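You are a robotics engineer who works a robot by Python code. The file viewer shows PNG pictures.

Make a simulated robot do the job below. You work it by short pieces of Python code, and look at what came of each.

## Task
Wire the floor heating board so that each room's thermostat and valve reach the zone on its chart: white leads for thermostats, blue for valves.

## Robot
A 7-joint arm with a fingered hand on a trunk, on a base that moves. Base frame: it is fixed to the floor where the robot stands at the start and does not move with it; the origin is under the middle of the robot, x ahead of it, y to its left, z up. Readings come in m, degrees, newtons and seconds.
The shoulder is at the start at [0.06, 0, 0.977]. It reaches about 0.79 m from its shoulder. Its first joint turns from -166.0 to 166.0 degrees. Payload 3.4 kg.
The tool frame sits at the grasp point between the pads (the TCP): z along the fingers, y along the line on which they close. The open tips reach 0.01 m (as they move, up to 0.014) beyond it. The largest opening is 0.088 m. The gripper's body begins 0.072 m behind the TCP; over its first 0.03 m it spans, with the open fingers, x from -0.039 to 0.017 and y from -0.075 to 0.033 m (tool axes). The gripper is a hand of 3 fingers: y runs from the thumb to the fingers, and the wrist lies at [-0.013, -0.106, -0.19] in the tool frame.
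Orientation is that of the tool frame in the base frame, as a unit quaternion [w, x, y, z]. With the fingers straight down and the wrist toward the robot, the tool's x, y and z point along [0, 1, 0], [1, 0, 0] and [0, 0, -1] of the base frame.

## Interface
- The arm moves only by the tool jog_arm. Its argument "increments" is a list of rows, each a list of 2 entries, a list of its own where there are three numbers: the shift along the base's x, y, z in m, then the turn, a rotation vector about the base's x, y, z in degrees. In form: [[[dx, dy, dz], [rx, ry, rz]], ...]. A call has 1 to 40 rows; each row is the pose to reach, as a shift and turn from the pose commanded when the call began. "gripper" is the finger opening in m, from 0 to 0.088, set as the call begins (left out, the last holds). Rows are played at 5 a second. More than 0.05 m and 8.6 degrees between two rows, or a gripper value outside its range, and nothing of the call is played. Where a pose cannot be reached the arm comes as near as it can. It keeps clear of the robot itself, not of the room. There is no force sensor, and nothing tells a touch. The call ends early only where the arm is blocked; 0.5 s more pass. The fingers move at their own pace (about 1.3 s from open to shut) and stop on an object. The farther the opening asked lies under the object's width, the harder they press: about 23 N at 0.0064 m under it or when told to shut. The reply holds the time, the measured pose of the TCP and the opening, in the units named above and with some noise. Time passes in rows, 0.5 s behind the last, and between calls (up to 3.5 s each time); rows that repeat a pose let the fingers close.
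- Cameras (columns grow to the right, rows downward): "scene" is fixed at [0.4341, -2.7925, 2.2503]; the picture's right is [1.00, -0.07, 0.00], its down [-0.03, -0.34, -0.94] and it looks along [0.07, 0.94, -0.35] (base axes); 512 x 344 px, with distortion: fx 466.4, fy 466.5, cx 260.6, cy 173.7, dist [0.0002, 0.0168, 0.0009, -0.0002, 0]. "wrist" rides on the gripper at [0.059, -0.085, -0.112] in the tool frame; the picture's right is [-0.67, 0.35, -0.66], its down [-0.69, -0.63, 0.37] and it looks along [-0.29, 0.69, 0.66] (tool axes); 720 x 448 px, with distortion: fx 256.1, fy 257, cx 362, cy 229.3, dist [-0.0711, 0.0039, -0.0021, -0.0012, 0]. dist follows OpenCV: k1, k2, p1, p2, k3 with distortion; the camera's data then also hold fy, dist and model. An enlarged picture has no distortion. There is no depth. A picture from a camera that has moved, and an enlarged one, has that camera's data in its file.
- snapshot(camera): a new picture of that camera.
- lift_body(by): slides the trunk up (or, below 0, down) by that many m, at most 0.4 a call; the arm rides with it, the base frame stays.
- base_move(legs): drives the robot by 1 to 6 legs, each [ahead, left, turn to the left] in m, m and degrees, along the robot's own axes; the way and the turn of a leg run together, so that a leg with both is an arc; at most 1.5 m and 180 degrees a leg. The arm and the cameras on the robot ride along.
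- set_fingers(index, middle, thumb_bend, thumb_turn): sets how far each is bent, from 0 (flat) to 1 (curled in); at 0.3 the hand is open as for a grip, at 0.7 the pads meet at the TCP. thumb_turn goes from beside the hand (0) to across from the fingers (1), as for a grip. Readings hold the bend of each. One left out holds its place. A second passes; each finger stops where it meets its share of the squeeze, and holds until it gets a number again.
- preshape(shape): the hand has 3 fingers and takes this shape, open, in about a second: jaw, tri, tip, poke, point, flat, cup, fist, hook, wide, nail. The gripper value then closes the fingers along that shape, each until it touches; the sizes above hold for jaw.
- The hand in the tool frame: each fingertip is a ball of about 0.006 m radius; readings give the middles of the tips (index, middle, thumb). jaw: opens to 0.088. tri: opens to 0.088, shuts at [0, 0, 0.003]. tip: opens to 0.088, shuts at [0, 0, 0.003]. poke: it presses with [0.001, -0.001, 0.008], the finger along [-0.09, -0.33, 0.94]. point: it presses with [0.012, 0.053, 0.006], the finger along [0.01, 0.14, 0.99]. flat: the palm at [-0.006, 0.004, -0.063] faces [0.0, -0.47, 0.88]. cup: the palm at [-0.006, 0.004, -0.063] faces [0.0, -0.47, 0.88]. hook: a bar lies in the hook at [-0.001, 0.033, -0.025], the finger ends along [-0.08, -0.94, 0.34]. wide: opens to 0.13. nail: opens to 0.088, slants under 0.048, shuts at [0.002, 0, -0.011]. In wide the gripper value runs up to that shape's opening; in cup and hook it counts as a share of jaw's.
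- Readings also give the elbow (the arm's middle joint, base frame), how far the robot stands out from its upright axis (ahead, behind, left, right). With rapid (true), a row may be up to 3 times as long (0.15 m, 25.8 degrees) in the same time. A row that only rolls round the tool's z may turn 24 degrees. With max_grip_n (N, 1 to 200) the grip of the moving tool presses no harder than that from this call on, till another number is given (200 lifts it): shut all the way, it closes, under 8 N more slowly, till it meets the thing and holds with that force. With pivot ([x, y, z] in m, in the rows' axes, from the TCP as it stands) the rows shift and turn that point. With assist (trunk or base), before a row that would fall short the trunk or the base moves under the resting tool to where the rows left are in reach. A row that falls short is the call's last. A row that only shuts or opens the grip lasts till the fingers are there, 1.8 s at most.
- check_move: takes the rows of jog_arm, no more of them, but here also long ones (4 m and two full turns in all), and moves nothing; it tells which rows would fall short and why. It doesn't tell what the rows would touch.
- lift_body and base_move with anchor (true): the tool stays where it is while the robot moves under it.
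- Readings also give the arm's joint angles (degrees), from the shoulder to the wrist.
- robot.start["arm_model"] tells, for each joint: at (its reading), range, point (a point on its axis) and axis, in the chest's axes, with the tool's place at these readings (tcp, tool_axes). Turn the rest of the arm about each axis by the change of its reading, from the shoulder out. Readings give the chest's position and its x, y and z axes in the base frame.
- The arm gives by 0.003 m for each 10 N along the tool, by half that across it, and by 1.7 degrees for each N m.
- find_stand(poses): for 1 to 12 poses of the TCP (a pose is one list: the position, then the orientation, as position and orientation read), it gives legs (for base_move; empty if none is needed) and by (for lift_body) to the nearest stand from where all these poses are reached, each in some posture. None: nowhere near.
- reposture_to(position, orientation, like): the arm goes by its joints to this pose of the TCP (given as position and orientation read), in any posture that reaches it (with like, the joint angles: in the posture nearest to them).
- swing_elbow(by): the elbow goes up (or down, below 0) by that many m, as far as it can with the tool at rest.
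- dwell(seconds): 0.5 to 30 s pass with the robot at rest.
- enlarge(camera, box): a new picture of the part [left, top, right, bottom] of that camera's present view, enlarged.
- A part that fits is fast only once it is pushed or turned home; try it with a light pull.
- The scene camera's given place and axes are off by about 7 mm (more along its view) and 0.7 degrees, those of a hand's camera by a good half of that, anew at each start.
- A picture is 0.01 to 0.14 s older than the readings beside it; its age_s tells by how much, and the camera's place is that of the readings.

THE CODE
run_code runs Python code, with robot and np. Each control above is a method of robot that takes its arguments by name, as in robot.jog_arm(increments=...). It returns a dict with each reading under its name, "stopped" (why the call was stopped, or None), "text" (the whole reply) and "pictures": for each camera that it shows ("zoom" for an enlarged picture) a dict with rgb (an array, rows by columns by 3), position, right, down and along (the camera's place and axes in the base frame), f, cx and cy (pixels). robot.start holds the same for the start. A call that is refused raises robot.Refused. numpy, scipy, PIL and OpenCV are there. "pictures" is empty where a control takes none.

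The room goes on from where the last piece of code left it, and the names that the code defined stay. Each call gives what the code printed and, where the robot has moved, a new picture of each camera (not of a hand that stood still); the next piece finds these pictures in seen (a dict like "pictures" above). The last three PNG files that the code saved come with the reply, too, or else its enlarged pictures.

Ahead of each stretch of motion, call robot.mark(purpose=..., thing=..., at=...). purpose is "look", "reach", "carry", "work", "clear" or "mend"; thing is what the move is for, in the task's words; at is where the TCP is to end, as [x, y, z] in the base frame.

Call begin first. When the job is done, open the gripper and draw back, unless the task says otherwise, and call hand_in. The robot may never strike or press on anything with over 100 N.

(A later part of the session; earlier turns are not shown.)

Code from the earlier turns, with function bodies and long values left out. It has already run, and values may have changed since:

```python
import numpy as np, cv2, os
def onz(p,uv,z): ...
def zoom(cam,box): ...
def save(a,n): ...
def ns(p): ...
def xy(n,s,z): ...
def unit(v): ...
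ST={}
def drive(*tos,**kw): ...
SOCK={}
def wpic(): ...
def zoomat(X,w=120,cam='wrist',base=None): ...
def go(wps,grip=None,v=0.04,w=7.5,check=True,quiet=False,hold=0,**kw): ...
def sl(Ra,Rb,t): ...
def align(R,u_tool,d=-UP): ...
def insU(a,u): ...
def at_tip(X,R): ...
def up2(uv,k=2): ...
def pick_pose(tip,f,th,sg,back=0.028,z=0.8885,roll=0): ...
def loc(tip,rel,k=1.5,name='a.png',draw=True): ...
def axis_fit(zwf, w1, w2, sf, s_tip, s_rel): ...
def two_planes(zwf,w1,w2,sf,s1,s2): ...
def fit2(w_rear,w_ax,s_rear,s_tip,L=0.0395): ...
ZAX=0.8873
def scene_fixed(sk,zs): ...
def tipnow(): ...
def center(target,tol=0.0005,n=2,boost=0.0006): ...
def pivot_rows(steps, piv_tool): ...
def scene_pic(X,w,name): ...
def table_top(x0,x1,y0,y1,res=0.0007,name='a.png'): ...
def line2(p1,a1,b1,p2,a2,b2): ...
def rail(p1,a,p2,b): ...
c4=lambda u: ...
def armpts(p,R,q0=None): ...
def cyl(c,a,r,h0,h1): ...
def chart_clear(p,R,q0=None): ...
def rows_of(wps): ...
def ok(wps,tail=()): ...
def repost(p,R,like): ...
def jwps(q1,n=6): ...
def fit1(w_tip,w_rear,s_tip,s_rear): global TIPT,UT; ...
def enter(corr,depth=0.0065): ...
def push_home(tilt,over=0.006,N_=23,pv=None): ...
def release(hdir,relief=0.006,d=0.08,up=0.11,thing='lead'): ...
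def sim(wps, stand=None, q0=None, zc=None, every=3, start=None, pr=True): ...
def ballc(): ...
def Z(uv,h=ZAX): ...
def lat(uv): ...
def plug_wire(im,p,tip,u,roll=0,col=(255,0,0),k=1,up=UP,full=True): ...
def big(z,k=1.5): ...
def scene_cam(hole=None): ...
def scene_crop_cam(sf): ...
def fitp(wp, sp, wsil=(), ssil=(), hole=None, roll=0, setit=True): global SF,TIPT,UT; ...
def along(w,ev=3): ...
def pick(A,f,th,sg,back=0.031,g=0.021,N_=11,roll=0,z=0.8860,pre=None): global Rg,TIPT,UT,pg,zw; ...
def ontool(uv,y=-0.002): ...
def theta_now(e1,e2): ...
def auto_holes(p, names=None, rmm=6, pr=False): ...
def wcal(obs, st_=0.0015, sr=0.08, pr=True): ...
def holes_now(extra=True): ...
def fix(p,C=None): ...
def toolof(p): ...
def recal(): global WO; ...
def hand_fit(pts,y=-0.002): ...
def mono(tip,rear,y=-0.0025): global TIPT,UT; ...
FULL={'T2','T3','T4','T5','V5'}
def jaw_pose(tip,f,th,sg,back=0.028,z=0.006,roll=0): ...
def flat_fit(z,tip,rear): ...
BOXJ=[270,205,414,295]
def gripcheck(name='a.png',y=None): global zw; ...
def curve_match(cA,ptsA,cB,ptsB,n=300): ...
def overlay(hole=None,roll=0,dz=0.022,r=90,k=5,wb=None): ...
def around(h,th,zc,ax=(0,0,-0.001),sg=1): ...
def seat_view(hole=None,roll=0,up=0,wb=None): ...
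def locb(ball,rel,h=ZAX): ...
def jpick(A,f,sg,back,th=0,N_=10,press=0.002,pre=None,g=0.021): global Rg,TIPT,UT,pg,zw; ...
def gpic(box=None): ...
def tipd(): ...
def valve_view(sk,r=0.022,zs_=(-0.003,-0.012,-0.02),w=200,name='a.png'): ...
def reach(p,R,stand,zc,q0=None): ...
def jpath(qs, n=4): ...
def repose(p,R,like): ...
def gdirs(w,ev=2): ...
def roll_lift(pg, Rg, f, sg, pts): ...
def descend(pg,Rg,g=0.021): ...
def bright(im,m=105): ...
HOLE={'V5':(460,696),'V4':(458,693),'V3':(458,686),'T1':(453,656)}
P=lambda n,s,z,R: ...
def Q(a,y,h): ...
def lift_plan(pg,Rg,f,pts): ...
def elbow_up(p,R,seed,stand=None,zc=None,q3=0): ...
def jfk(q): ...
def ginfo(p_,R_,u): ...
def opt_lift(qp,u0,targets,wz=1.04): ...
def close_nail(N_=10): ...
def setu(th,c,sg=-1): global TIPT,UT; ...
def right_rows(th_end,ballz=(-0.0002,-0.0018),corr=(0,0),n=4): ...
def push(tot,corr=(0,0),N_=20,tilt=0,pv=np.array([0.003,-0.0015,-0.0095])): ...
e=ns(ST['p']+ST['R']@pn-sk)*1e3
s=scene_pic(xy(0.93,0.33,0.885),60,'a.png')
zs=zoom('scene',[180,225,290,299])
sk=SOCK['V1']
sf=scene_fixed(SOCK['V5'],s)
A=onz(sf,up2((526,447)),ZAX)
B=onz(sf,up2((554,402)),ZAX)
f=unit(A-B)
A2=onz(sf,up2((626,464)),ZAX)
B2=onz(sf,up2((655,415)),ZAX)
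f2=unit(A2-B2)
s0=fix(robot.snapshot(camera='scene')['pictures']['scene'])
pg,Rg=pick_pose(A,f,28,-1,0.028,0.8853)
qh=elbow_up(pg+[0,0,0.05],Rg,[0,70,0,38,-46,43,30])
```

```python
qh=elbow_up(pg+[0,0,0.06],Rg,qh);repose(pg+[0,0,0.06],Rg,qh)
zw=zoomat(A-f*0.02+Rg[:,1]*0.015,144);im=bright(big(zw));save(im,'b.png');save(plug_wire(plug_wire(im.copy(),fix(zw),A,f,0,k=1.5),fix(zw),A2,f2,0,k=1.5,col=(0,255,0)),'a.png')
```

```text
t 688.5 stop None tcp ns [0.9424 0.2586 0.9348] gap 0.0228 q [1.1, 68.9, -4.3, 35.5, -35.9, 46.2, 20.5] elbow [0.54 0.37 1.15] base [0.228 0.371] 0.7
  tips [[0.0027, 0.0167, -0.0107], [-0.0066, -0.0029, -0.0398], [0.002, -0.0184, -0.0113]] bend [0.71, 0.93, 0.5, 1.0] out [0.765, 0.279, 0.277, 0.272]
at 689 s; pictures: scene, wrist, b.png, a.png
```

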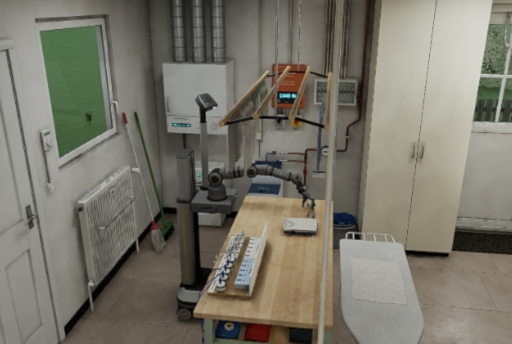

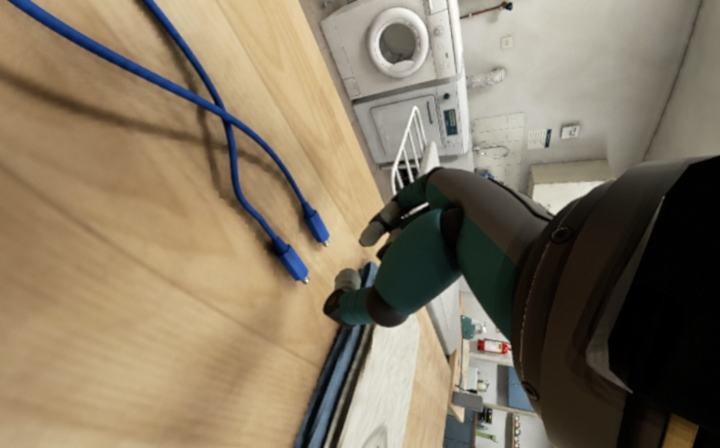

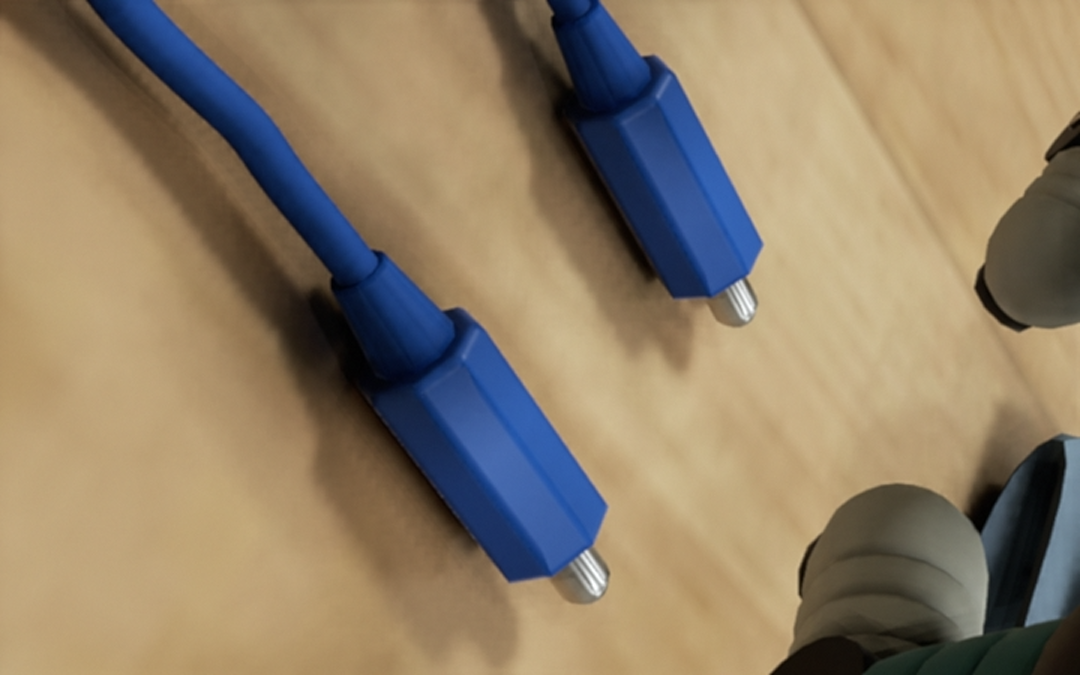

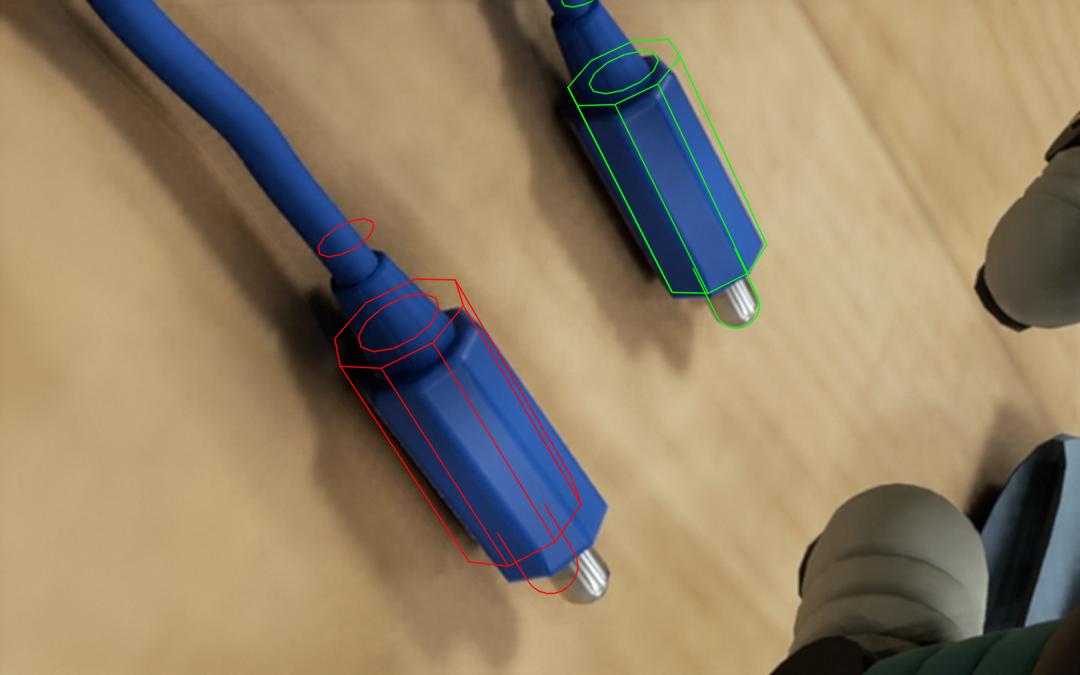

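```python
A,f=locb((581,574),(358,272));A2,f2=locb((734,302),(577,8))
pg,Rg=pick_pose(A,f,28,-1,0.028,0.8853);y_=Rg[:,1];print('side',(A2-f2*0.03-A)@y_)
descend(pg,Rg,g=0.019)
zw=zoom('wrist',BOXJ);save(plug_wire(bright(big(zw)),fix(zw),A,f,0,k=1.5),'b.png')
```

```text
tip [0.9384 0.233  0.8873] len 46.8 f [-0.1321 -0.9912  0.    ]
tip [0.9762 0.2284 0.8873] len 44.7 f [-0.1643 -0.9864  0.    ]
side 0.039124206789903145
t 690.0 stop None tcp ns [0.9383 0.2519 0.8782] gap 0.0189 q [2.5, 71.4, -2.8, 41.9, -42.6, 36.5, 24.8] elbow [0.55 0.36 1.14] base [0.228 0.371] 0.7
  tips [[0.0017, 0.015, -0.0106], [-0.0066, -0.0029, -0.0398], [0.0, -0.0157, -0.0125]] bend [0.71, 0.93, 0.5, 1.0] out [0.762, 0.279, 0.277, 0.272]
err [-2.8 -1.9  2.4] pinch z 0.8876638619036508 plug in tool [  3.8   2.5 -12.4]
at 690 s; pictures: scene, wrist, b.png
```

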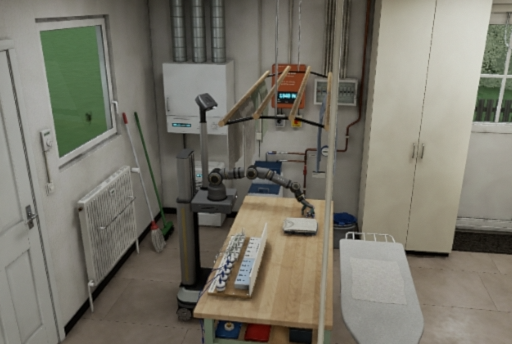

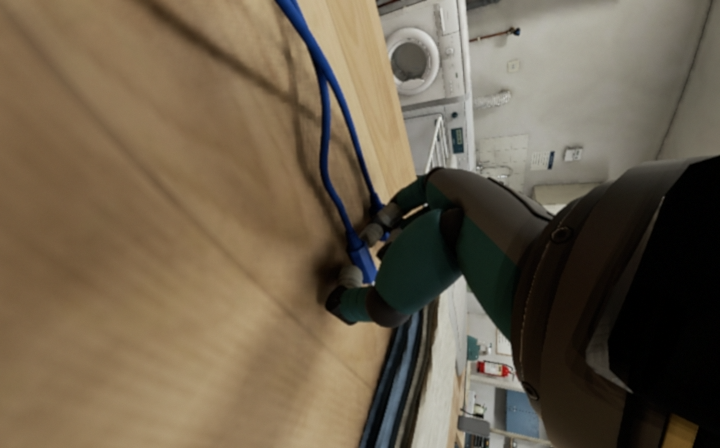

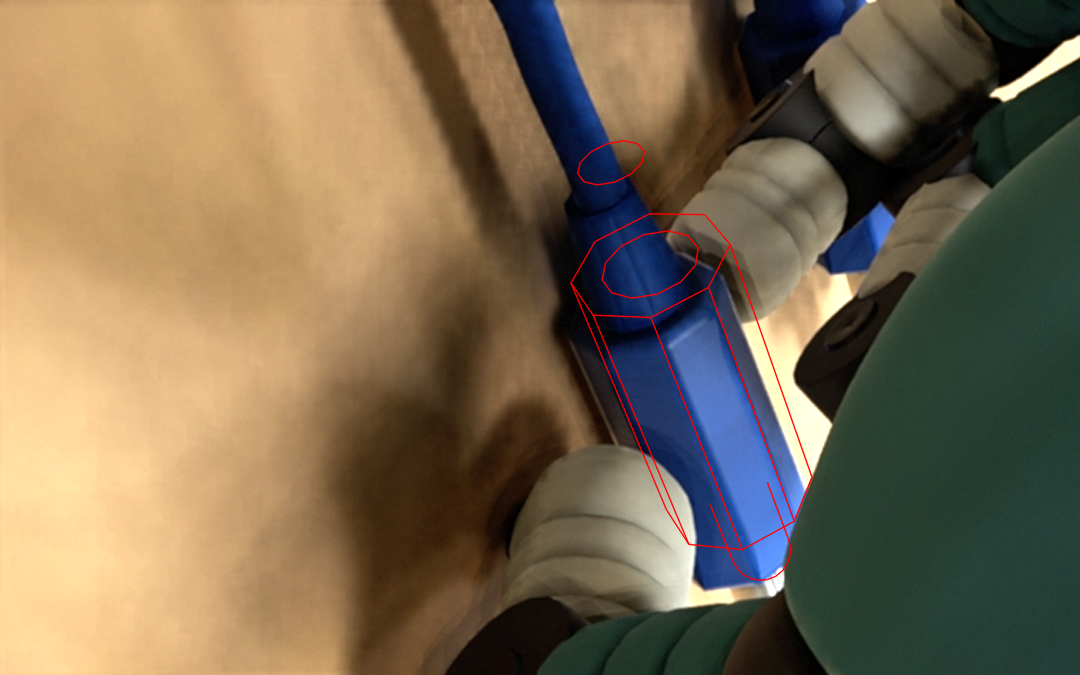

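```python
close_nail(10)
UT=ST['R'].T@f;TIPT=np.array([0.002,-0.0012,-0.0113])+UT*0.028
zw=zoom('wrist',BOXJ);ST['p'],ST['R']=toolof(zw);save(plug_wire(bright(big(zw)),fix(zw),tipnow(),ST['R']@UT,0,k=1.5),'a.png')
pg=ST['p'].copy();Rg=ST['R'].copy();qp=np.array(ST['joint angles']);c0=ns(pg)[:2]
TG=[(0.035,0.85,0,c0+[0.01,0.01],0.03),(0.08,0.55,0,c0+[0.02,0.03],0.03),(0.15,0.2,0,c0+[0.02,0.06],0.04),(0.25,-0.05,0,c0+[0.0,0.09],0.04),(0.40,-0.12,0,(0.88,0.36),0.04),(0.56,-0.12,0.05,(0.76,0.33),0.02)]
QS=opt_lift(qp,UT,TG,wz=0.975)
for q_ in QS:
    p_,R_=jfk(q_);print(q_.round(),ns(p_).round(3),ginfo(p_,R_,UT),'cam',ns(p_+R_@[0.058,-0.101,-0.124]).round(3),'wr',ns(p_+R_@[-0.013,-0.106,-0.19]).round(2))
wl=[(pg+[0,0,0.012],Rg)]+[jfk(q_) for q_ in QS];ql=sim(wl,every=2);print(ok(wl))
```

```text
t 691.9 stop None tcp ns [0.9381 0.2525 0.8777] gap 0.0087 q [2.4, 71.4, -2.8, 42.1, -42.6, 36.4, 25.0] elbow [0.55 0.36 1.14] base [0.228 0.371] 0.7
  tips [[0.0029, 0.0089, -0.011], [-0.0071, -0.0032, -0.0458], [0.002, -0.0109, -0.0115]] bend [0.74, 0.98, 0.5, 1.0] out [0.757, 0.279, 0.277, 0.272]
19.799999999999997 [  3.2   2.8 -12.6]
[ 14.  67.  -0.  59. -46. -21.  16.] [0.993 0.255 0.914] al 0.05 fi -0.50 out 0.86 cam [0.831 0.3   0.941] wr [0.8  0.25 1.02]
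[ 19.  68.  -0.  64. -43. -57.  18.] [0.977 0.283 0.963] al 0.04 fi -0.83 out 0.56 cam [0.81  0.289 0.929] wr [0.77 0.21 0.97]
[ 18.  67.   0.  67. -38. -78.  25.] [0.953 0.317 1.036] al 0.04 fi -0.97 out 0.22 cam [0.801 0.313 0.961] wr [0.77 0.22 0.97]
[ 16.  57.   0.  74. -34. -89.  35.] [0.923 0.347 1.138] al 0.02 fi -1.00 out -0.03 cam [0.786 0.337 1.038] wr [0.77 0.24 1.03]
[ 16.  35.   0.  84. -34. -84.  46.] [0.881 0.362 1.289] al 0.01 fi -0.99 out -0.11 cam [0.75  0.346 1.181] wr [0.74 0.25 1.17]
[ 22.   7.  -0.  94. -35. -72.  56.] [0.786 0.335 1.45 ] al -0.03 fi -0.99 out -0.13 cam [0.66  0.33  1.336] wr [0.64 0.24 1.32]
0 [  3.  69.  -3.  44. -43.  36.  25.] err 0.000 elb [0.54 0.36 1.15] wr [0.84 0.34 1.06]
2 [  3.  62.  -7.  59. -47.  16.  30.] err 0.000 elb [0.53 0.36 1.19] wr [0.82 0.32 1.06]
4 [  2.  64. -14.  60. -48.  -5.  35.] err 0.000 elb [0.54 0.36 1.18] wr [0.81 0.29 1.04]
6 [  3.  68. -20.  58. -43. -25.  32.] err 0.000 elb [0.54 0.35 1.16] wr [0.8  0.25 1.02]
8 [  7.  69. -19.  62. -36. -44.  26.] err 0.000 elb [0.54 0.33 1.16] wr [0.78 0.22 0.99]
10 [  9.  69. -16.  64. -34. -61.  24.] err 0.000 elb [0.54 0.32 1.16] wr [0.77 0.21 0.98]
12 [ 12.  69. -12.  66. -32. -73.  26.] err 0.000 elb [0.54 0.32 1.16] wr [0.77 0.22 0.97]
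14 [ 12.  65.  -8.  69. -31. -83.  31.] err 0.000 elb [0.53 0.32 1.17] wr [0.77 0.23 0.99]
16 [ 13.  58.  -5.  74. -30. -89.  36.] err 0.000 elb [0.52 0.32 1.2 ] wr [0.77 0.24 1.03]
18 [ 13.  46.  -4.  80. -31. -88.  40.] err 0.000 elb [0.5  0.33 1.25] wr [0.75 0.25 1.09]
20 [ 13.  36.  -4.  84. -32. -85.  46.] err 0.000 elb [0.47 0.33 1.28] wr [0.74 0.25 1.16]
22 [ 14.  24.  -4.  89. -32. -80.  50.] err 0.000 elb [0.42 0.34 1.32] wr [0.71 0.25 1.23]
24 [ 15.  13.  -6.  93. -34. -75.  54.] err 0.000 elb [0.38 0.35 1.34] wr [0.67 0.24 1.29]
26 [ 16.   7.  -7.  94. -35. -73.  57.] err 0.000 elb [0.35 0.35 1.35] wr [0.64 0.24 1.32]
(True, 'every row is in reach')
at 692 s; pictures: scene, wrist, a.png
```

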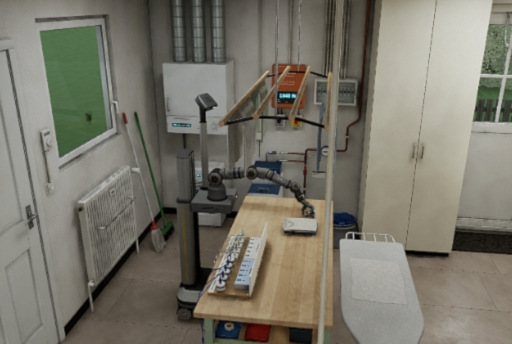

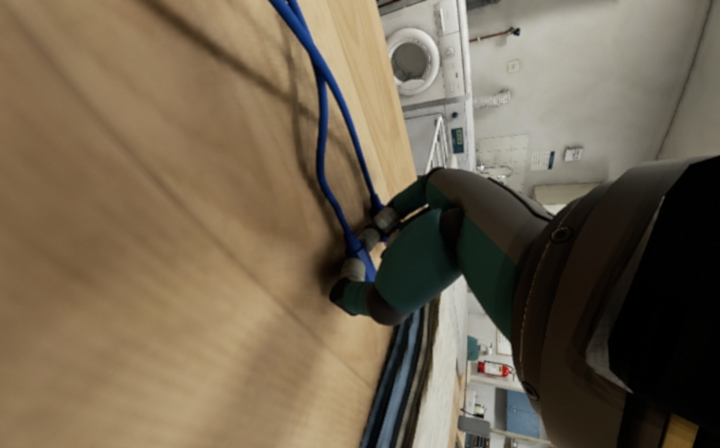

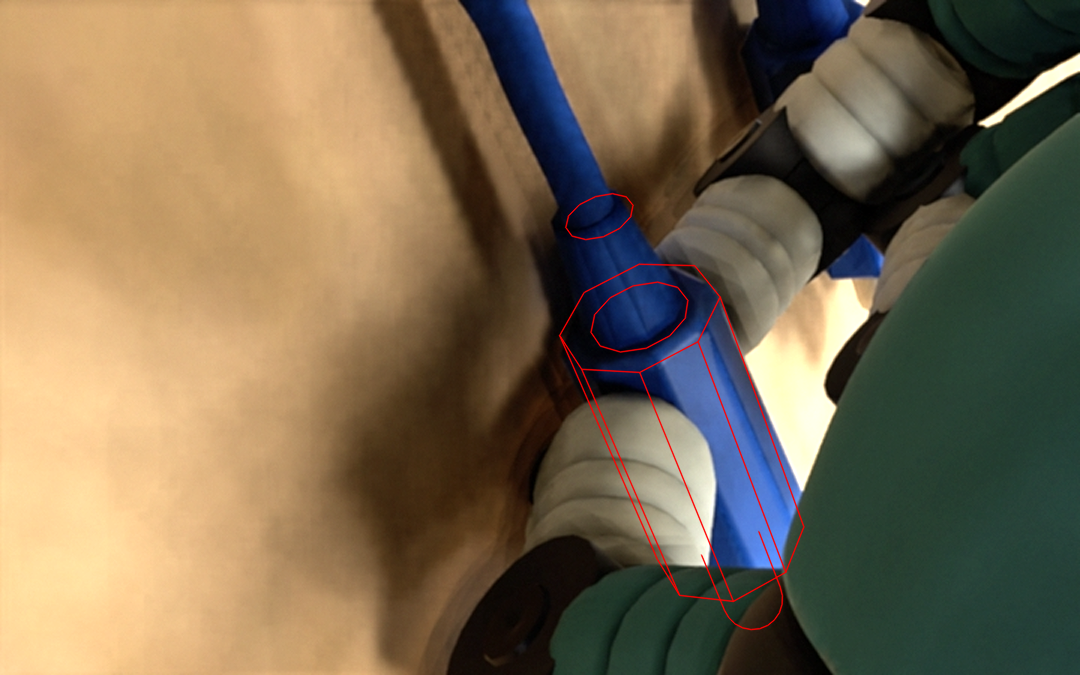

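```python
TG=[(0.04,0.86,0,c0+[0.01,0.02],0.025),(0.09,0.58,0,c0+[0.02,0.05],0.025),(0.165,0.25,0,c0+[0.02,0.08],0.03),(0.26,-0.03,0,c0+[0.0,0.10],0.04),(0.40,-0.12,0,(0.88,0.37),0.04),(0.55,-0.12,0.05,(0.75,0.34),0.02)]
QS=opt_lift(qp,UT,TG,wz=0.995)
for q_ in QS:
    p_,R_=jfk(q_);print(q_.round(),ns(p_).round(3),ginfo(p_,R_,UT),'cam',ns(p_+R_@[0.058,-0.101,-0.124]).round(3),'wr',ns(p_+R_@[-0.013,-0.106,-0.19]).round(2))
wl=[(pg+[0,0,0.012],Rg)]+[jfk(q_) for q_ in QS];ql=sim(wl,pr=False);print(ql.round());assert ql[5]<-50 and abs(ql[2])<40 and ok(wl)[0]
Ri=insU(0,UT);ph=at_tip(sk+[0,0,0.012],Ri);R_=wl[-1][1]
wd=[(xy(0.38,-0.49,1.25),sl(R_,Ri,0.08)),(xy(0.40,-0.49,1.12),sl(R_,Ri,0.3)),(xy(0.48,-0.47,1.06),sl(R_,Ri,0.75)),(ph+[0,0,0.04],Ri),(ph,Ri)]
sim(wd,stand=(-0.13,-0.41,0),q0=ql)
for p_,Rr in wd: print(ginfo(p_,Rr,UT),ns(p_+Rr@[0.058,-0.101,-0.124]).round(2),ns(p_+Rr@[-0.013,-0.106,-0.19]).round(2))
robot.mark(purpose='carry',thing='blue lead plug to valve 1 (BATH) socket',at=(sk+[0,0,0.03]).tolist())
g0=gpic(BOXJ);go(wl,w=8.3,v=0.042);g1=gpic(BOXJ);save(np.hstack([g0,g1]),'c.png');print(tipd())
```

```text
[ 13.  63.  -0.  62. -46. -20.  17.] [0.986 0.266 0.919] al 0.06 fi -0.47 out 0.88 cam [0.824 0.309 0.95 ] wr [0.8  0.26 1.03]
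[ 17.  64.  -0.  68. -44. -54.  18.] [0.976 0.303 0.972] al 0.04 fi -0.80 out 0.60 cam [0.808 0.305 0.945] wr [0.77 0.23 0.99]
[ 16.  64.  -0.  69. -39. -75.  24.] [0.958 0.336 1.051] al 0.03 fi -0.97 out 0.26 cam [0.805 0.326 0.978] wr [0.77 0.24 1.  ]
[ 15.  55.   0.  75. -35. -87.  35.] [0.923 0.357 1.148] al 0.02 fi -1.00 out -0.01 cam [0.786 0.344 1.049] wr [0.77 0.25 1.04]
[ 15.  35.   0.  85. -35. -85.  47.] [0.876 0.371 1.289] al 0.01 fi -0.99 out -0.11 cam [0.745 0.352 1.181] wr [0.74 0.26 1.17]
[ 22.   7.  -0.  96. -37. -76.  58.] [0.777 0.346 1.44 ] al -0.03 fi -0.99 out -0.13 cam [0.651 0.331 1.325] wr [0.64 0.24 1.31]
[ 19.   7.  -3.  96. -37. -77.  59.]
0 [ 20.   7.  -3.  99. -37. -78.  58.] err 0.000 elb [-0.01 -0.43  1.35] wr [ 0.28 -0.55  1.3 ]
3 [ 23.   8.  -5. 115. -36. -93.  53.] err 0.000 elb [-0.   -0.44  1.35] wr [ 0.24 -0.57  1.2 ]
6 [  23.   20.   -5.  125.  -31. -105.   46.] err 0.000 elb [ 0.04 -0.46  1.33] wr [ 0.22 -0.56  1.09]
9 [  22.   33.    2.  129.  -15. -106.   43.] err 0.000 elb [ 0.09 -0.47  1.29] wr [ 0.21 -0.51  1.01]
12 [ 20.  31.  13. 130.   8. -91.  44.] err 0.000 elb [ 0.09 -0.46  1.3 ] wr [ 0.23 -0.45  1.02]
15 [ 17.  30.  22. 121.  32. -72.  39.] err 0.000 elb [ 0.09 -0.44  1.3 ] wr [ 0.27 -0.39  1.06]
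18 [ 13.  42.  26.  95.  60. -57.  20.] err 0.000 elb [ 0.12 -0.44  1.27] wr [ 0.36 -0.36  1.09]
21 [ 12.  51.  26.  88.  64. -57.  19.] err 0.000 elb [ 0.15 -0.44  1.23] wr [ 0.39 -0.35  1.05]
al 0.09 fi -0.98 out -0.19 [ 0.25 -0.48  1.15] [ 0.23 -0.58  1.12]
al 0.41 fi -0.86 out -0.29 [ 0.25 -0.44  1.06] [ 0.21 -0.51  1.01]
al 0.92 fi -0.34 out -0.20 [ 0.36 -0.36  1.11] [ 0.28 -0.39  1.06]
al 1.00 fi 0.01 out -0.00 [ 0.48 -0.36  1.12] [ 0.38 -0.35  1.09]
al 1.00 fi 0.01 out -0.00 [ 0.48 -0.36  1.08] [ 0.38 -0.35  1.05]
t 698.3 stop None tcp ns [0.7764 0.3463 1.4385] gap 0.0083 q [22.7, 7.4, 1.1, 95.5, -37.0, -75.9, 58.1] elbow [0.35 0.34 1.35] base [0.228 0.371] 0.7
  tips [[0.0029, 0.0089, -0.011], [-0.0062, -0.0023, -0.0473], [0.0019, -0.0115, -0.011]] bend [0.74, 0.99, 0.5, 1.0] out [0.551, 0.279, 0.277, 0.272]
  err mm [-0.1  0.5 -1.1] deg [-0.32 -0.07 -0.07] rows 25
20.400000000000002
at 698 s; pictures: scene, wrist, c.png
```

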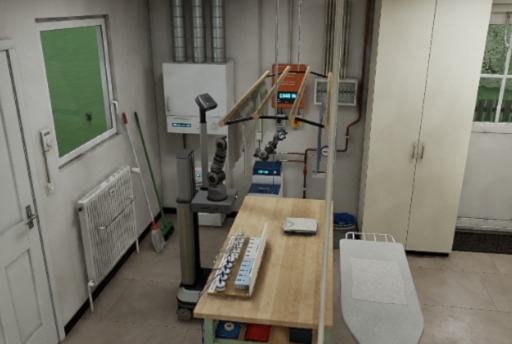

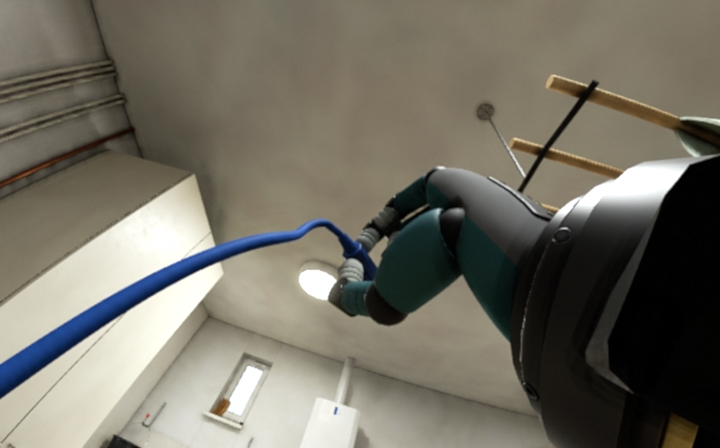

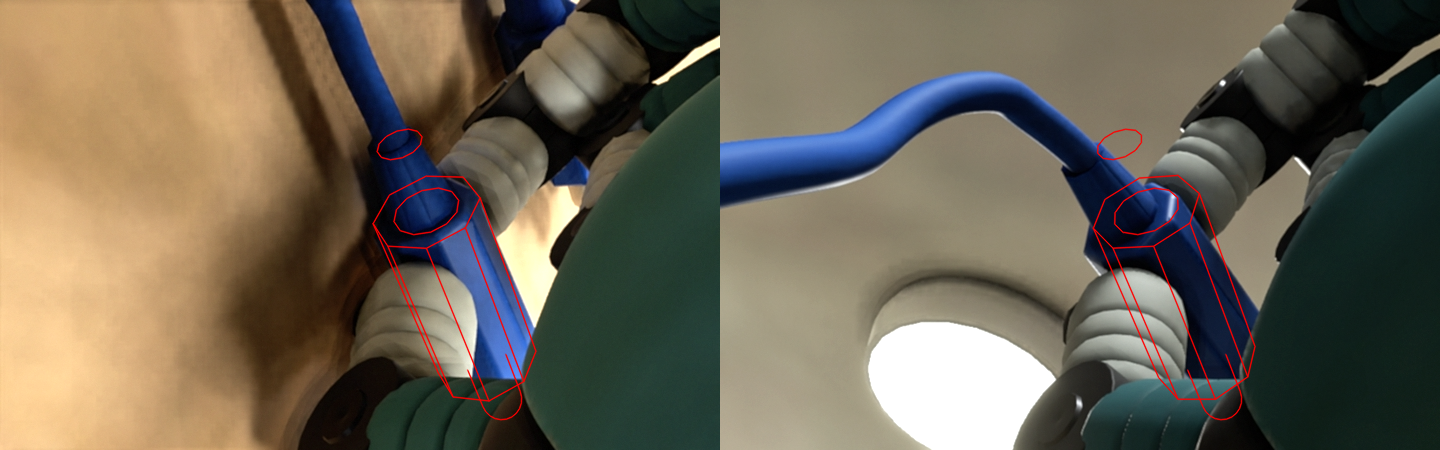

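```python
setu(17,(2,-1.6,-10.3))
drive((-0.10,0.12,0),(-0.13,-0.41,0));g1=gpic(BOXJ);save(g1,'c.png')
assert tipd()>17 and not ST['stopped']
Ri=insU(0,UT);ph=at_tip(sk+[0,0,0.012],Ri);R_=ST['R']
wd=[(xy(0.385,-0.50,1.25),sl(R_,Ri,0.08)),(xy(0.405,-0.50,1.13),sl(R_,Ri,0.3)),(xy(0.48,-0.475,1.07),sl(R_,Ri,0.75)),(ph+[0,0,0.045],Ri),(ph,Ri)]
go(wd)
recal();overlay(wb=BOXJ)
```

```text
t 707.2 stop None tcp ns [ 0.4227 -0.4406  1.4384] gap 0.0084 q [22.7, 7.4, 1.2, 95.6, -37.0, -75.9, 58.0] elbow [-0.   -0.43  1.34] base [-0.123 -0.412] 0.4
  tips [[0.0028, 0.0097, -0.0102], [-0.0069, -0.002, -0.0473], [0.0031, -0.0121, -0.012]] bend [0.74, 0.99, 0.5, 1.0] out [0.55, 0.275, 0.27, 0.279]
t 713.1 stop None tcp ns [ 0.5578 -0.4557  0.973 ] gap 0.0068 q [16.2, 54.0, 30.8, 91.9, 48.7, -65.8, 33.8] elbow [ 0.16 -0.46  1.22] base [-0.123 -0.412] 0.4
  tips [[0.0028, 0.0097, -0.0102], [-0.0075, -0.0023, -0.048], [0.0022, -0.012, -0.0116]] bend [0.74, 1.0, 0.5, 1.0] out [0.683, 0.275, 0.27, 0.279]
  err mm [-0.8  0.6  0.1] deg [ 0.16 -0.07  0.25] rows 21
wcal ['ZV1', 'ZV2', 'ZV3', 'ZV4', 'ZT5', 'ZV5'] shift [-0.22  0.1   0.08] sd [0.31 0.2  0.25] rot [-0.02  0.01  0.02] rms mm 0.02
WO [-0.22  0.1   0.08] 6
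sock in wrist pic [853.5329 712.4904] in scene pic [454.4474 679.6329]
tip-sock [-1.2  0.5 12.3] u [ 0.0005  0.0031 -1.    ]
at 713 s; pictures: scene, wrist, c.png, a.png, b.png
```

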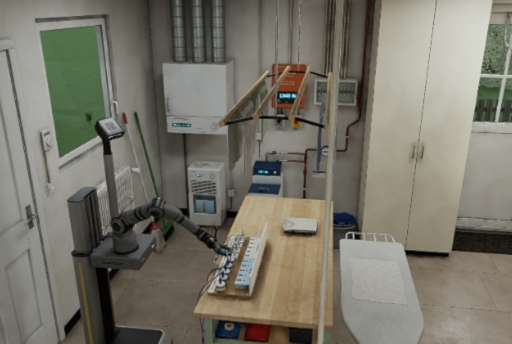

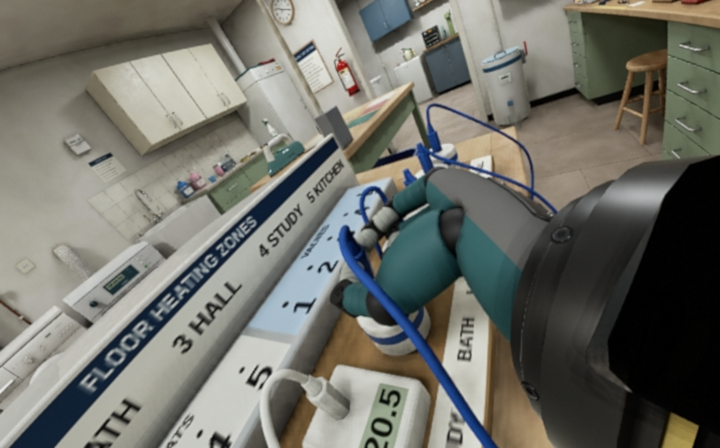

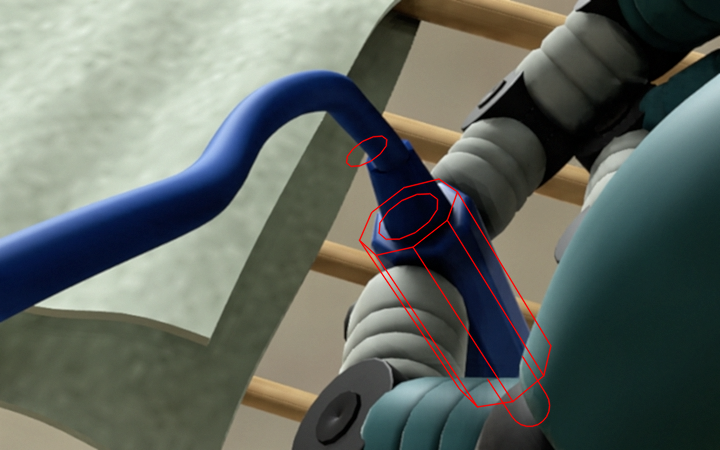

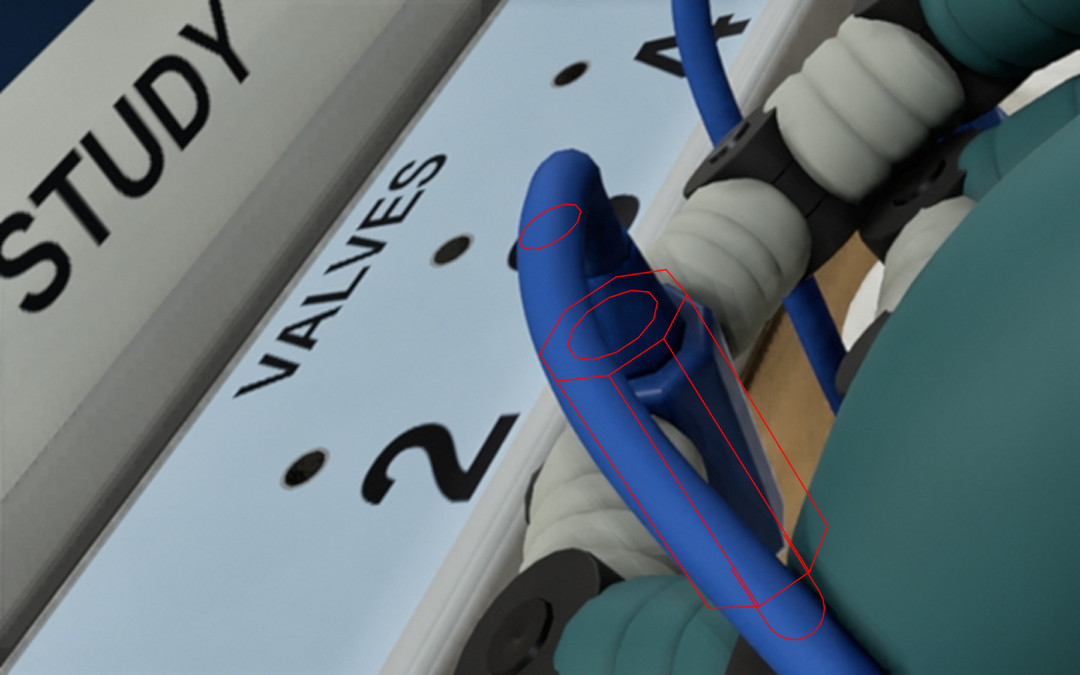

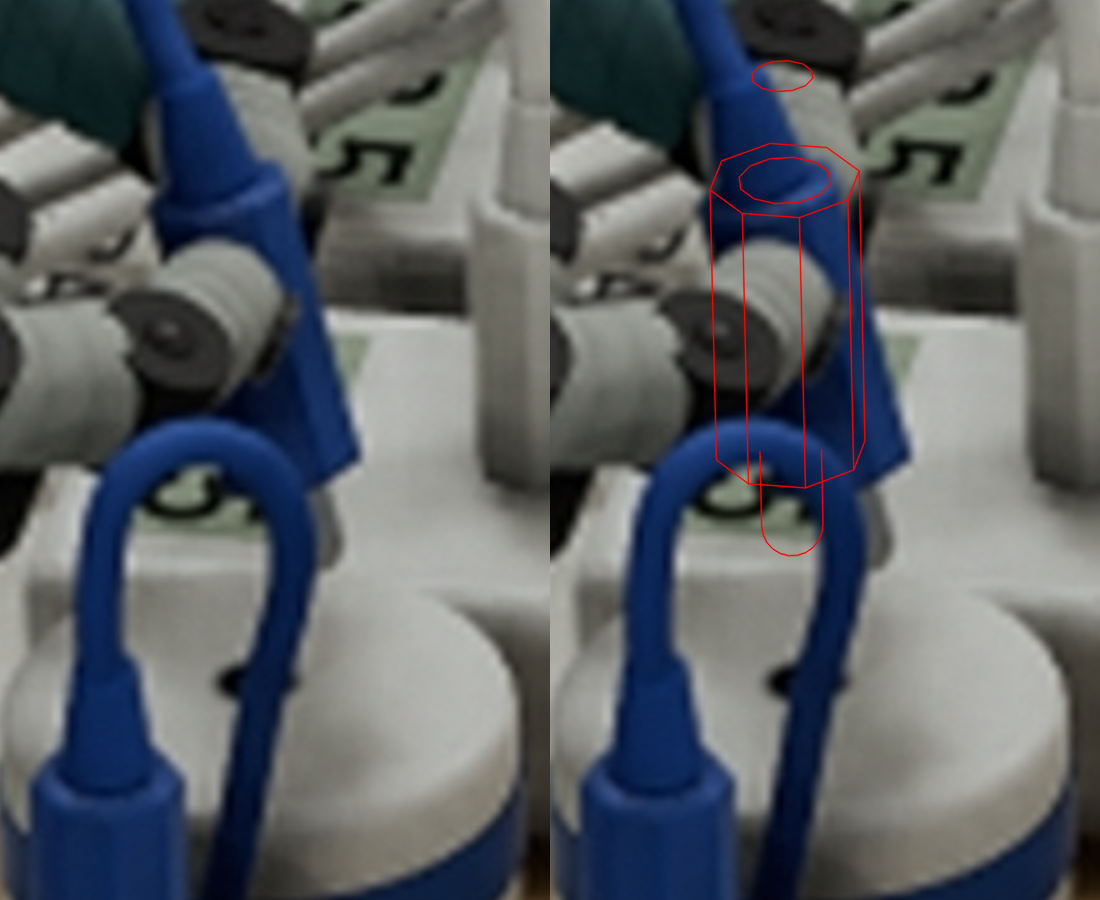

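```python
HOLE['V1']=(458,680)
T,u=fitp(dict(rel=(598,251),rear=(650,341)),dict(ball=(512,540),rear=(417,190),rel=(386,85)),wsil=[[(722,333),(783,515)]],ssil=[[(496,220),(556,448),(353,212),(362,250)]],hole=HOLE['V1'])
save(cv2.imread('a.png')[:,:,::-1],'c.png')
assert u[2]<-0.9
Ri=align(ST['R'],UT);ph=at_tip(sk+[0,0,0.0035],Ri)
go([(ph,Ri)],v=0.008,w=4)
recal();overlay(hole=HOLE['V1'],wb=BOXJ)
```

```text
res [-0.  -0.6  3.6 -1.3 -6.3  1.2 -0.   0.8 -0.8  0.6 -0.1  1.2 -1.2 -0.2  1.5 -0.2 -1.1 -0.2 -1.6]
u ns [ 0.2461 -0.0557 -0.9677] u tool [-0.8536  0.0598  0.5175] th 31.2 tip tool [-23.3   0.4   5. ] tip-sock [ 6.  -1.5 11.6] sd [0.31 0.71 0.29]
t 718.8 stop None tcp ns [ 0.5564 -0.4555  0.9644] gap 0.0069 q [18.3, 51.7, 34.4, 87.7, 66.0, -58.2, 13.1] elbow [ 0.15 -0.46  1.23] base [-0.123 -0.412] 0.4
  tips [[0.0028, 0.0097, -0.0102], [-0.0075, -0.0023, -0.048], [0.0022, -0.012, -0.0116]] bend [0.74, 1.0, 0.5, 1.0] out [0.685, 0.275, 0.27, 0.279]
  err mm [-0.8  0.1  0.5] deg [-0.24  0.18 -0.36] rows 6
wcal ['ZV1', 'ZV2', 'ZV3', 'ZV4', 'ZT4', 'ZT5', 'ZV5'] shift [ 1.09 -0.93 -0.54] sd [0.21 0.16 0.23] rot [ 0.03 -0.01  0.02] rms mm 0.06
WO [ 0.87 -0.83 -0.46] 7
sock in wrist pic [755.1413 646.5571] in scene pic [454.4474 679.6329]
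tip-sock [ 0.3 -0.8  3.4] u [-0.0022 -0.0049 -1.    ]
at 719 s; pictures: scene, wrist, c.png, a.png, b.png
```

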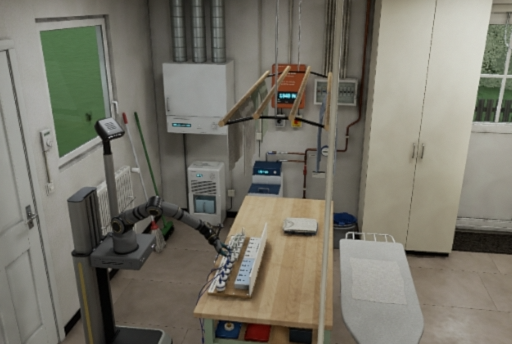

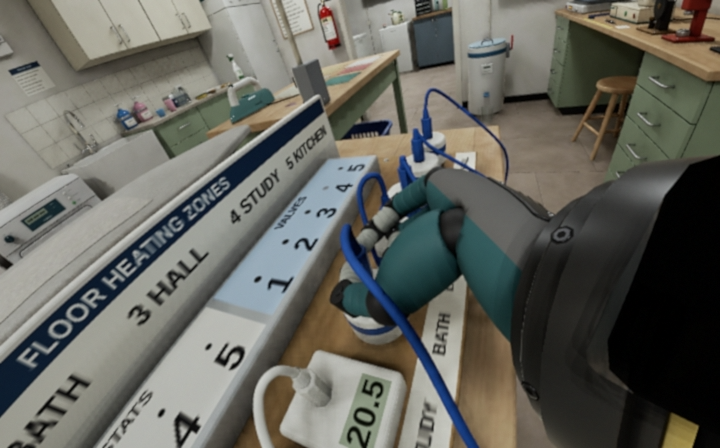

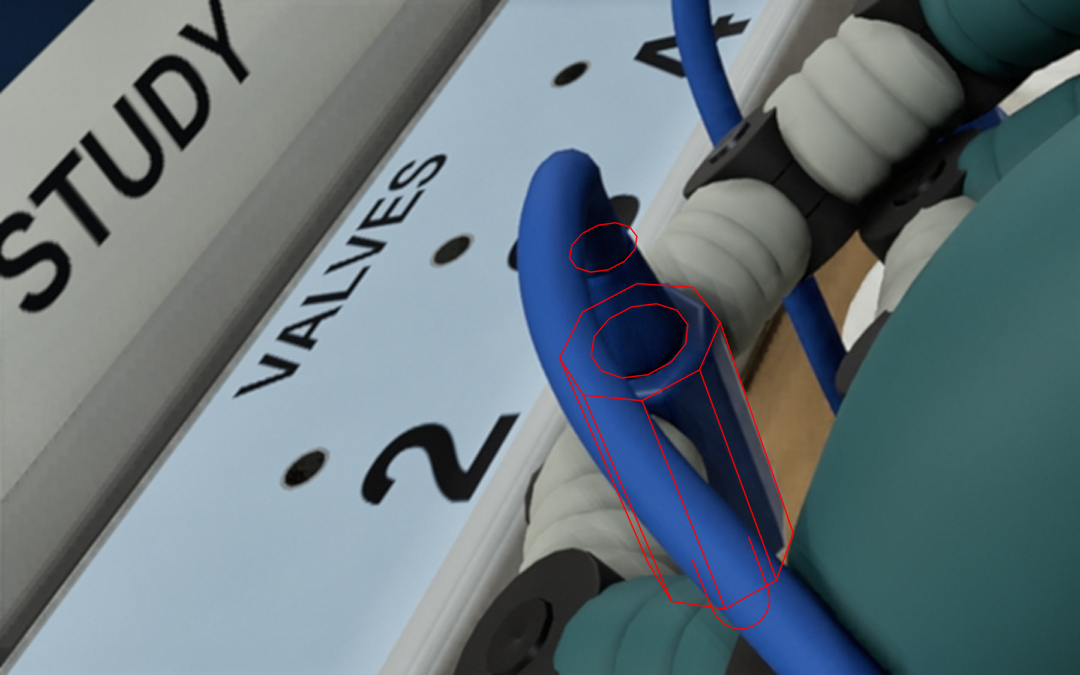

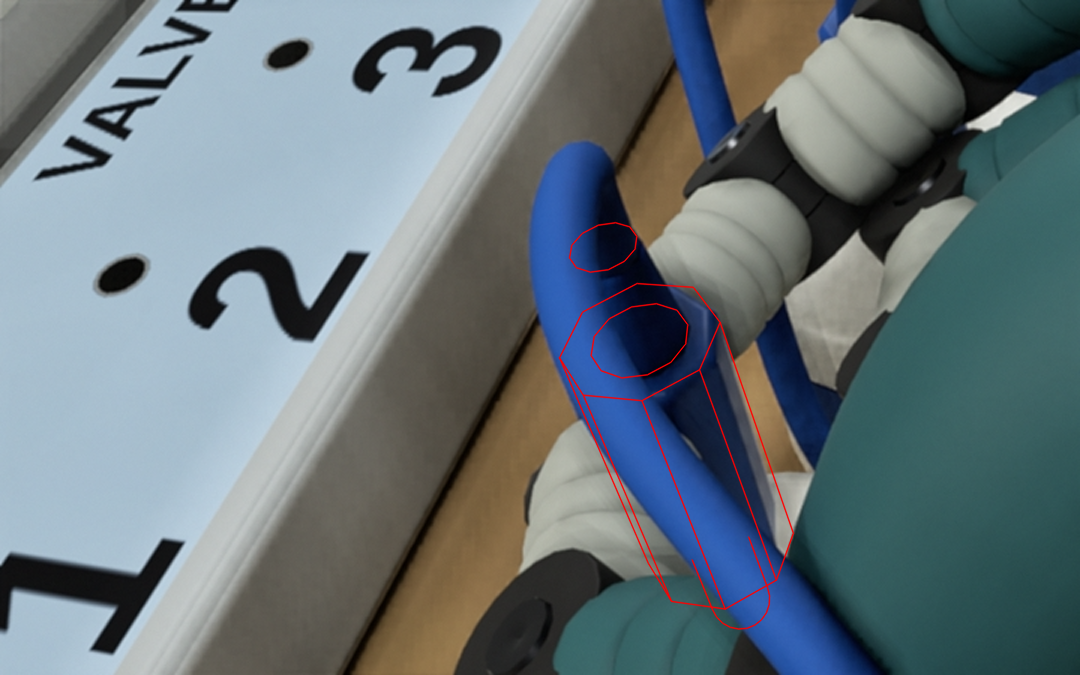

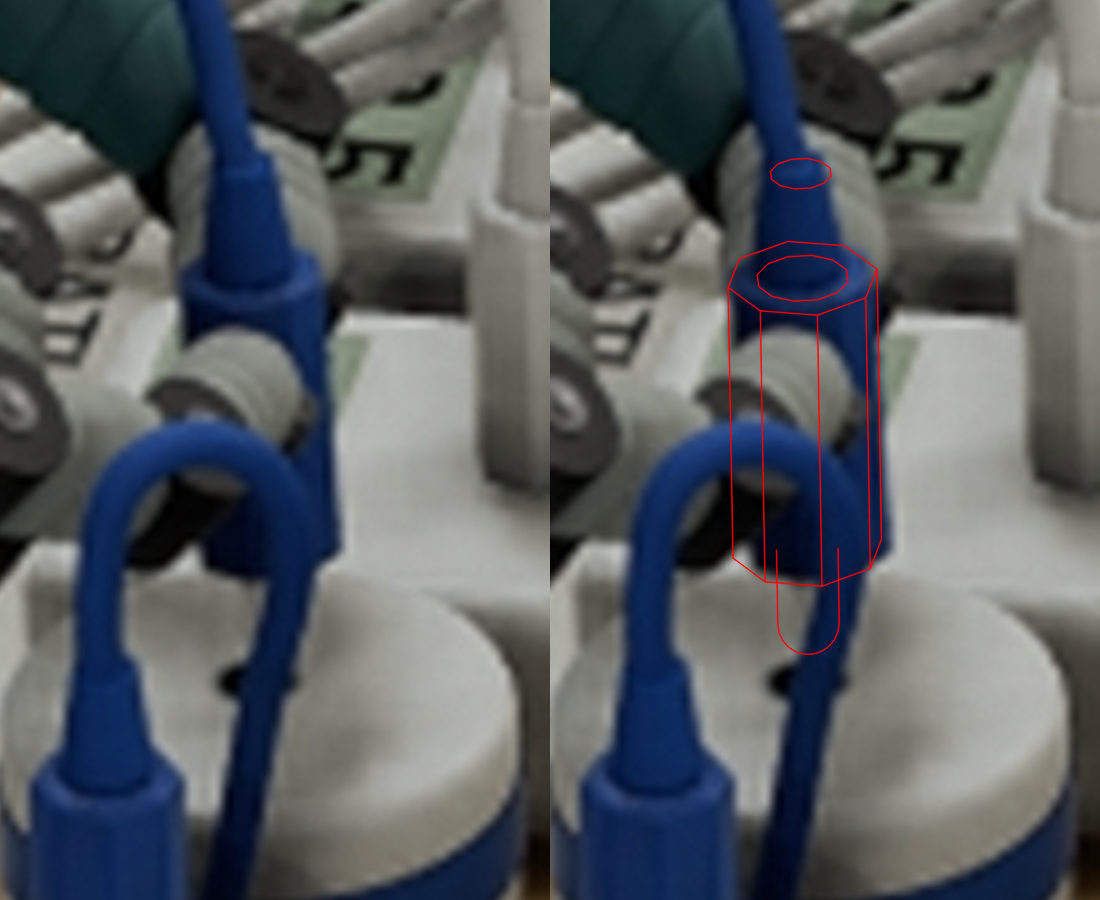

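```python
T,u=fitp(dict(rel=(610,252)),dict(rear=(452,277),rel=(444,166)),wsil=[[(716,340),(776,520)]],ssil=[[(526,335),(541,545),(386,330),(404,560)]],hole=HOLE['V1'])
e=ns(T-sk)*1e3;assert np.linalg.norm(e[:2])<3 and u[2]<-0.995
save(cv2.imread('b.png')[:,:,::-1],'c.png')
robot.mark(purpose='work',thing='blue plug into valve 1 (BATH) socket',at=(ST['p']-[0,0,0.013]).tolist())
sh=enter((-e[0],-e[1]*0.7),depth=0.005)
recal();overlay(hole=HOLE['V1'],wb=BOXJ)
```

```text
res [-0.  -0.3 -1.   0.1 -0.1  0.3 -0.3 -0.6  0.6 -2.   0.2 -0.2  0.1 -0.2 -1. ]
u ns [ 0.0711 -0.0929 -0.9931] u tool [-0.8051  0.1465  0.5748] th 35.5 tip tool [-21.3   3.8   6.9] tip-sock [ 2.9 -4.3  3.9] sd [0.28 0.74 0.32]
Traceback (most recent call last):
  File "code277", line 2, in <module>
    e=ns(T-sk)*1e3;assert np.linalg.norm(e[:2])<3 and u[2]<-0.995
                          ^^^^^^^^^^^^^^^^^^^^^^^^^^^^^^^^^^^^^^^
AssertionError
at 719 s; pictures: a.png, b.png
```

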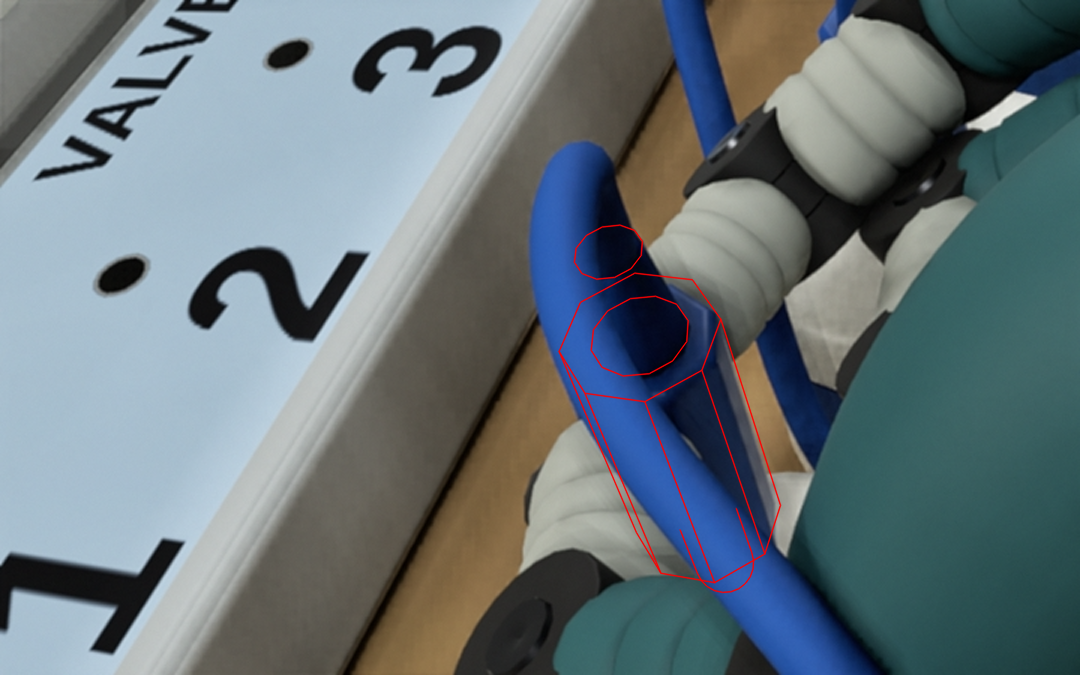

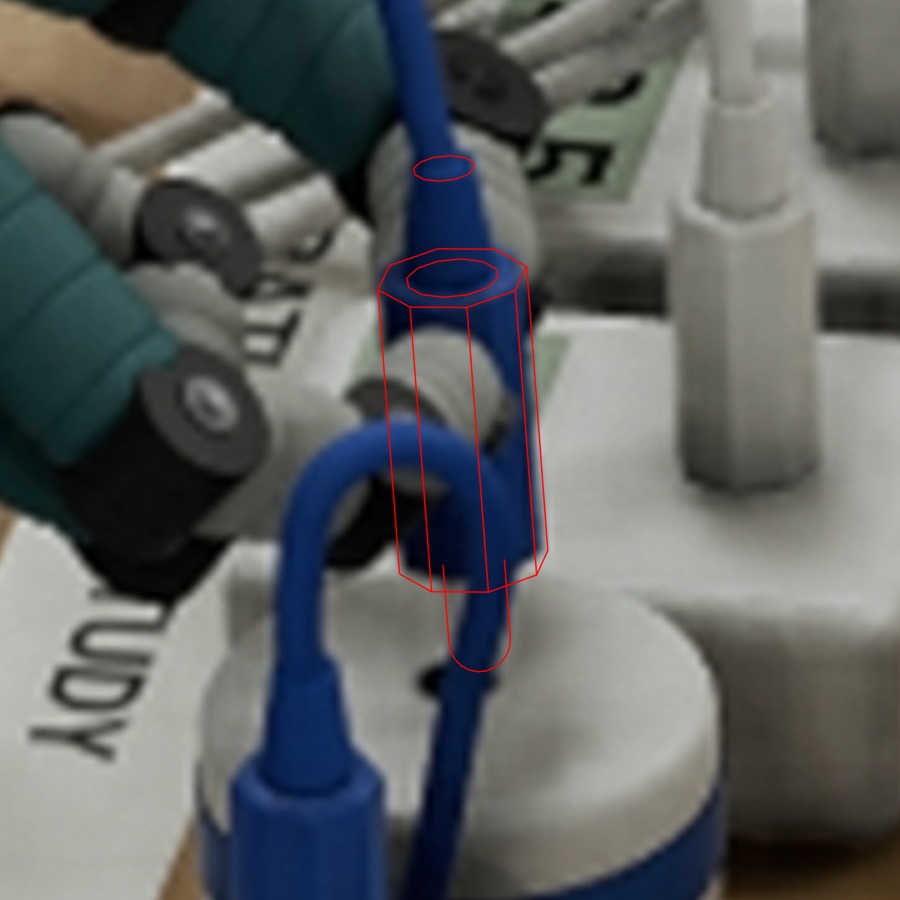

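```python
T,u=fitp(dict(rel=(610,252)),dict(front=(472,546),rear=(453,279),rel=(444,168)),wsil=[[(716,340),(776,520)]],ssil=[[(526,335),(541,545),(386,330),(404,560)]],hole=HOLE['V1'])
print('pinch',(TIPT-UT*0.028)*1e3)
```

```text
res [ 0.  -0.7 -1.4  1.9 -0.2 -0.7 -0.4 -0.3 -0.  -1.   1.  -1.7  0.2  0.1  0.2 -0.4 -1. ]
u ns [ 0.0657 -0.079  -0.9947] u tool [-0.81    0.1328  0.5712] th 35.2 tip tool [-21.4   3.2   6.7] tip-sock [ 2.7 -3.6  4. ] sd [0.25 0.68 0.3 ]
pinch [ 1.253  -0.5373 -9.2802]
at 719 s; pictures: a.png, b.png
```

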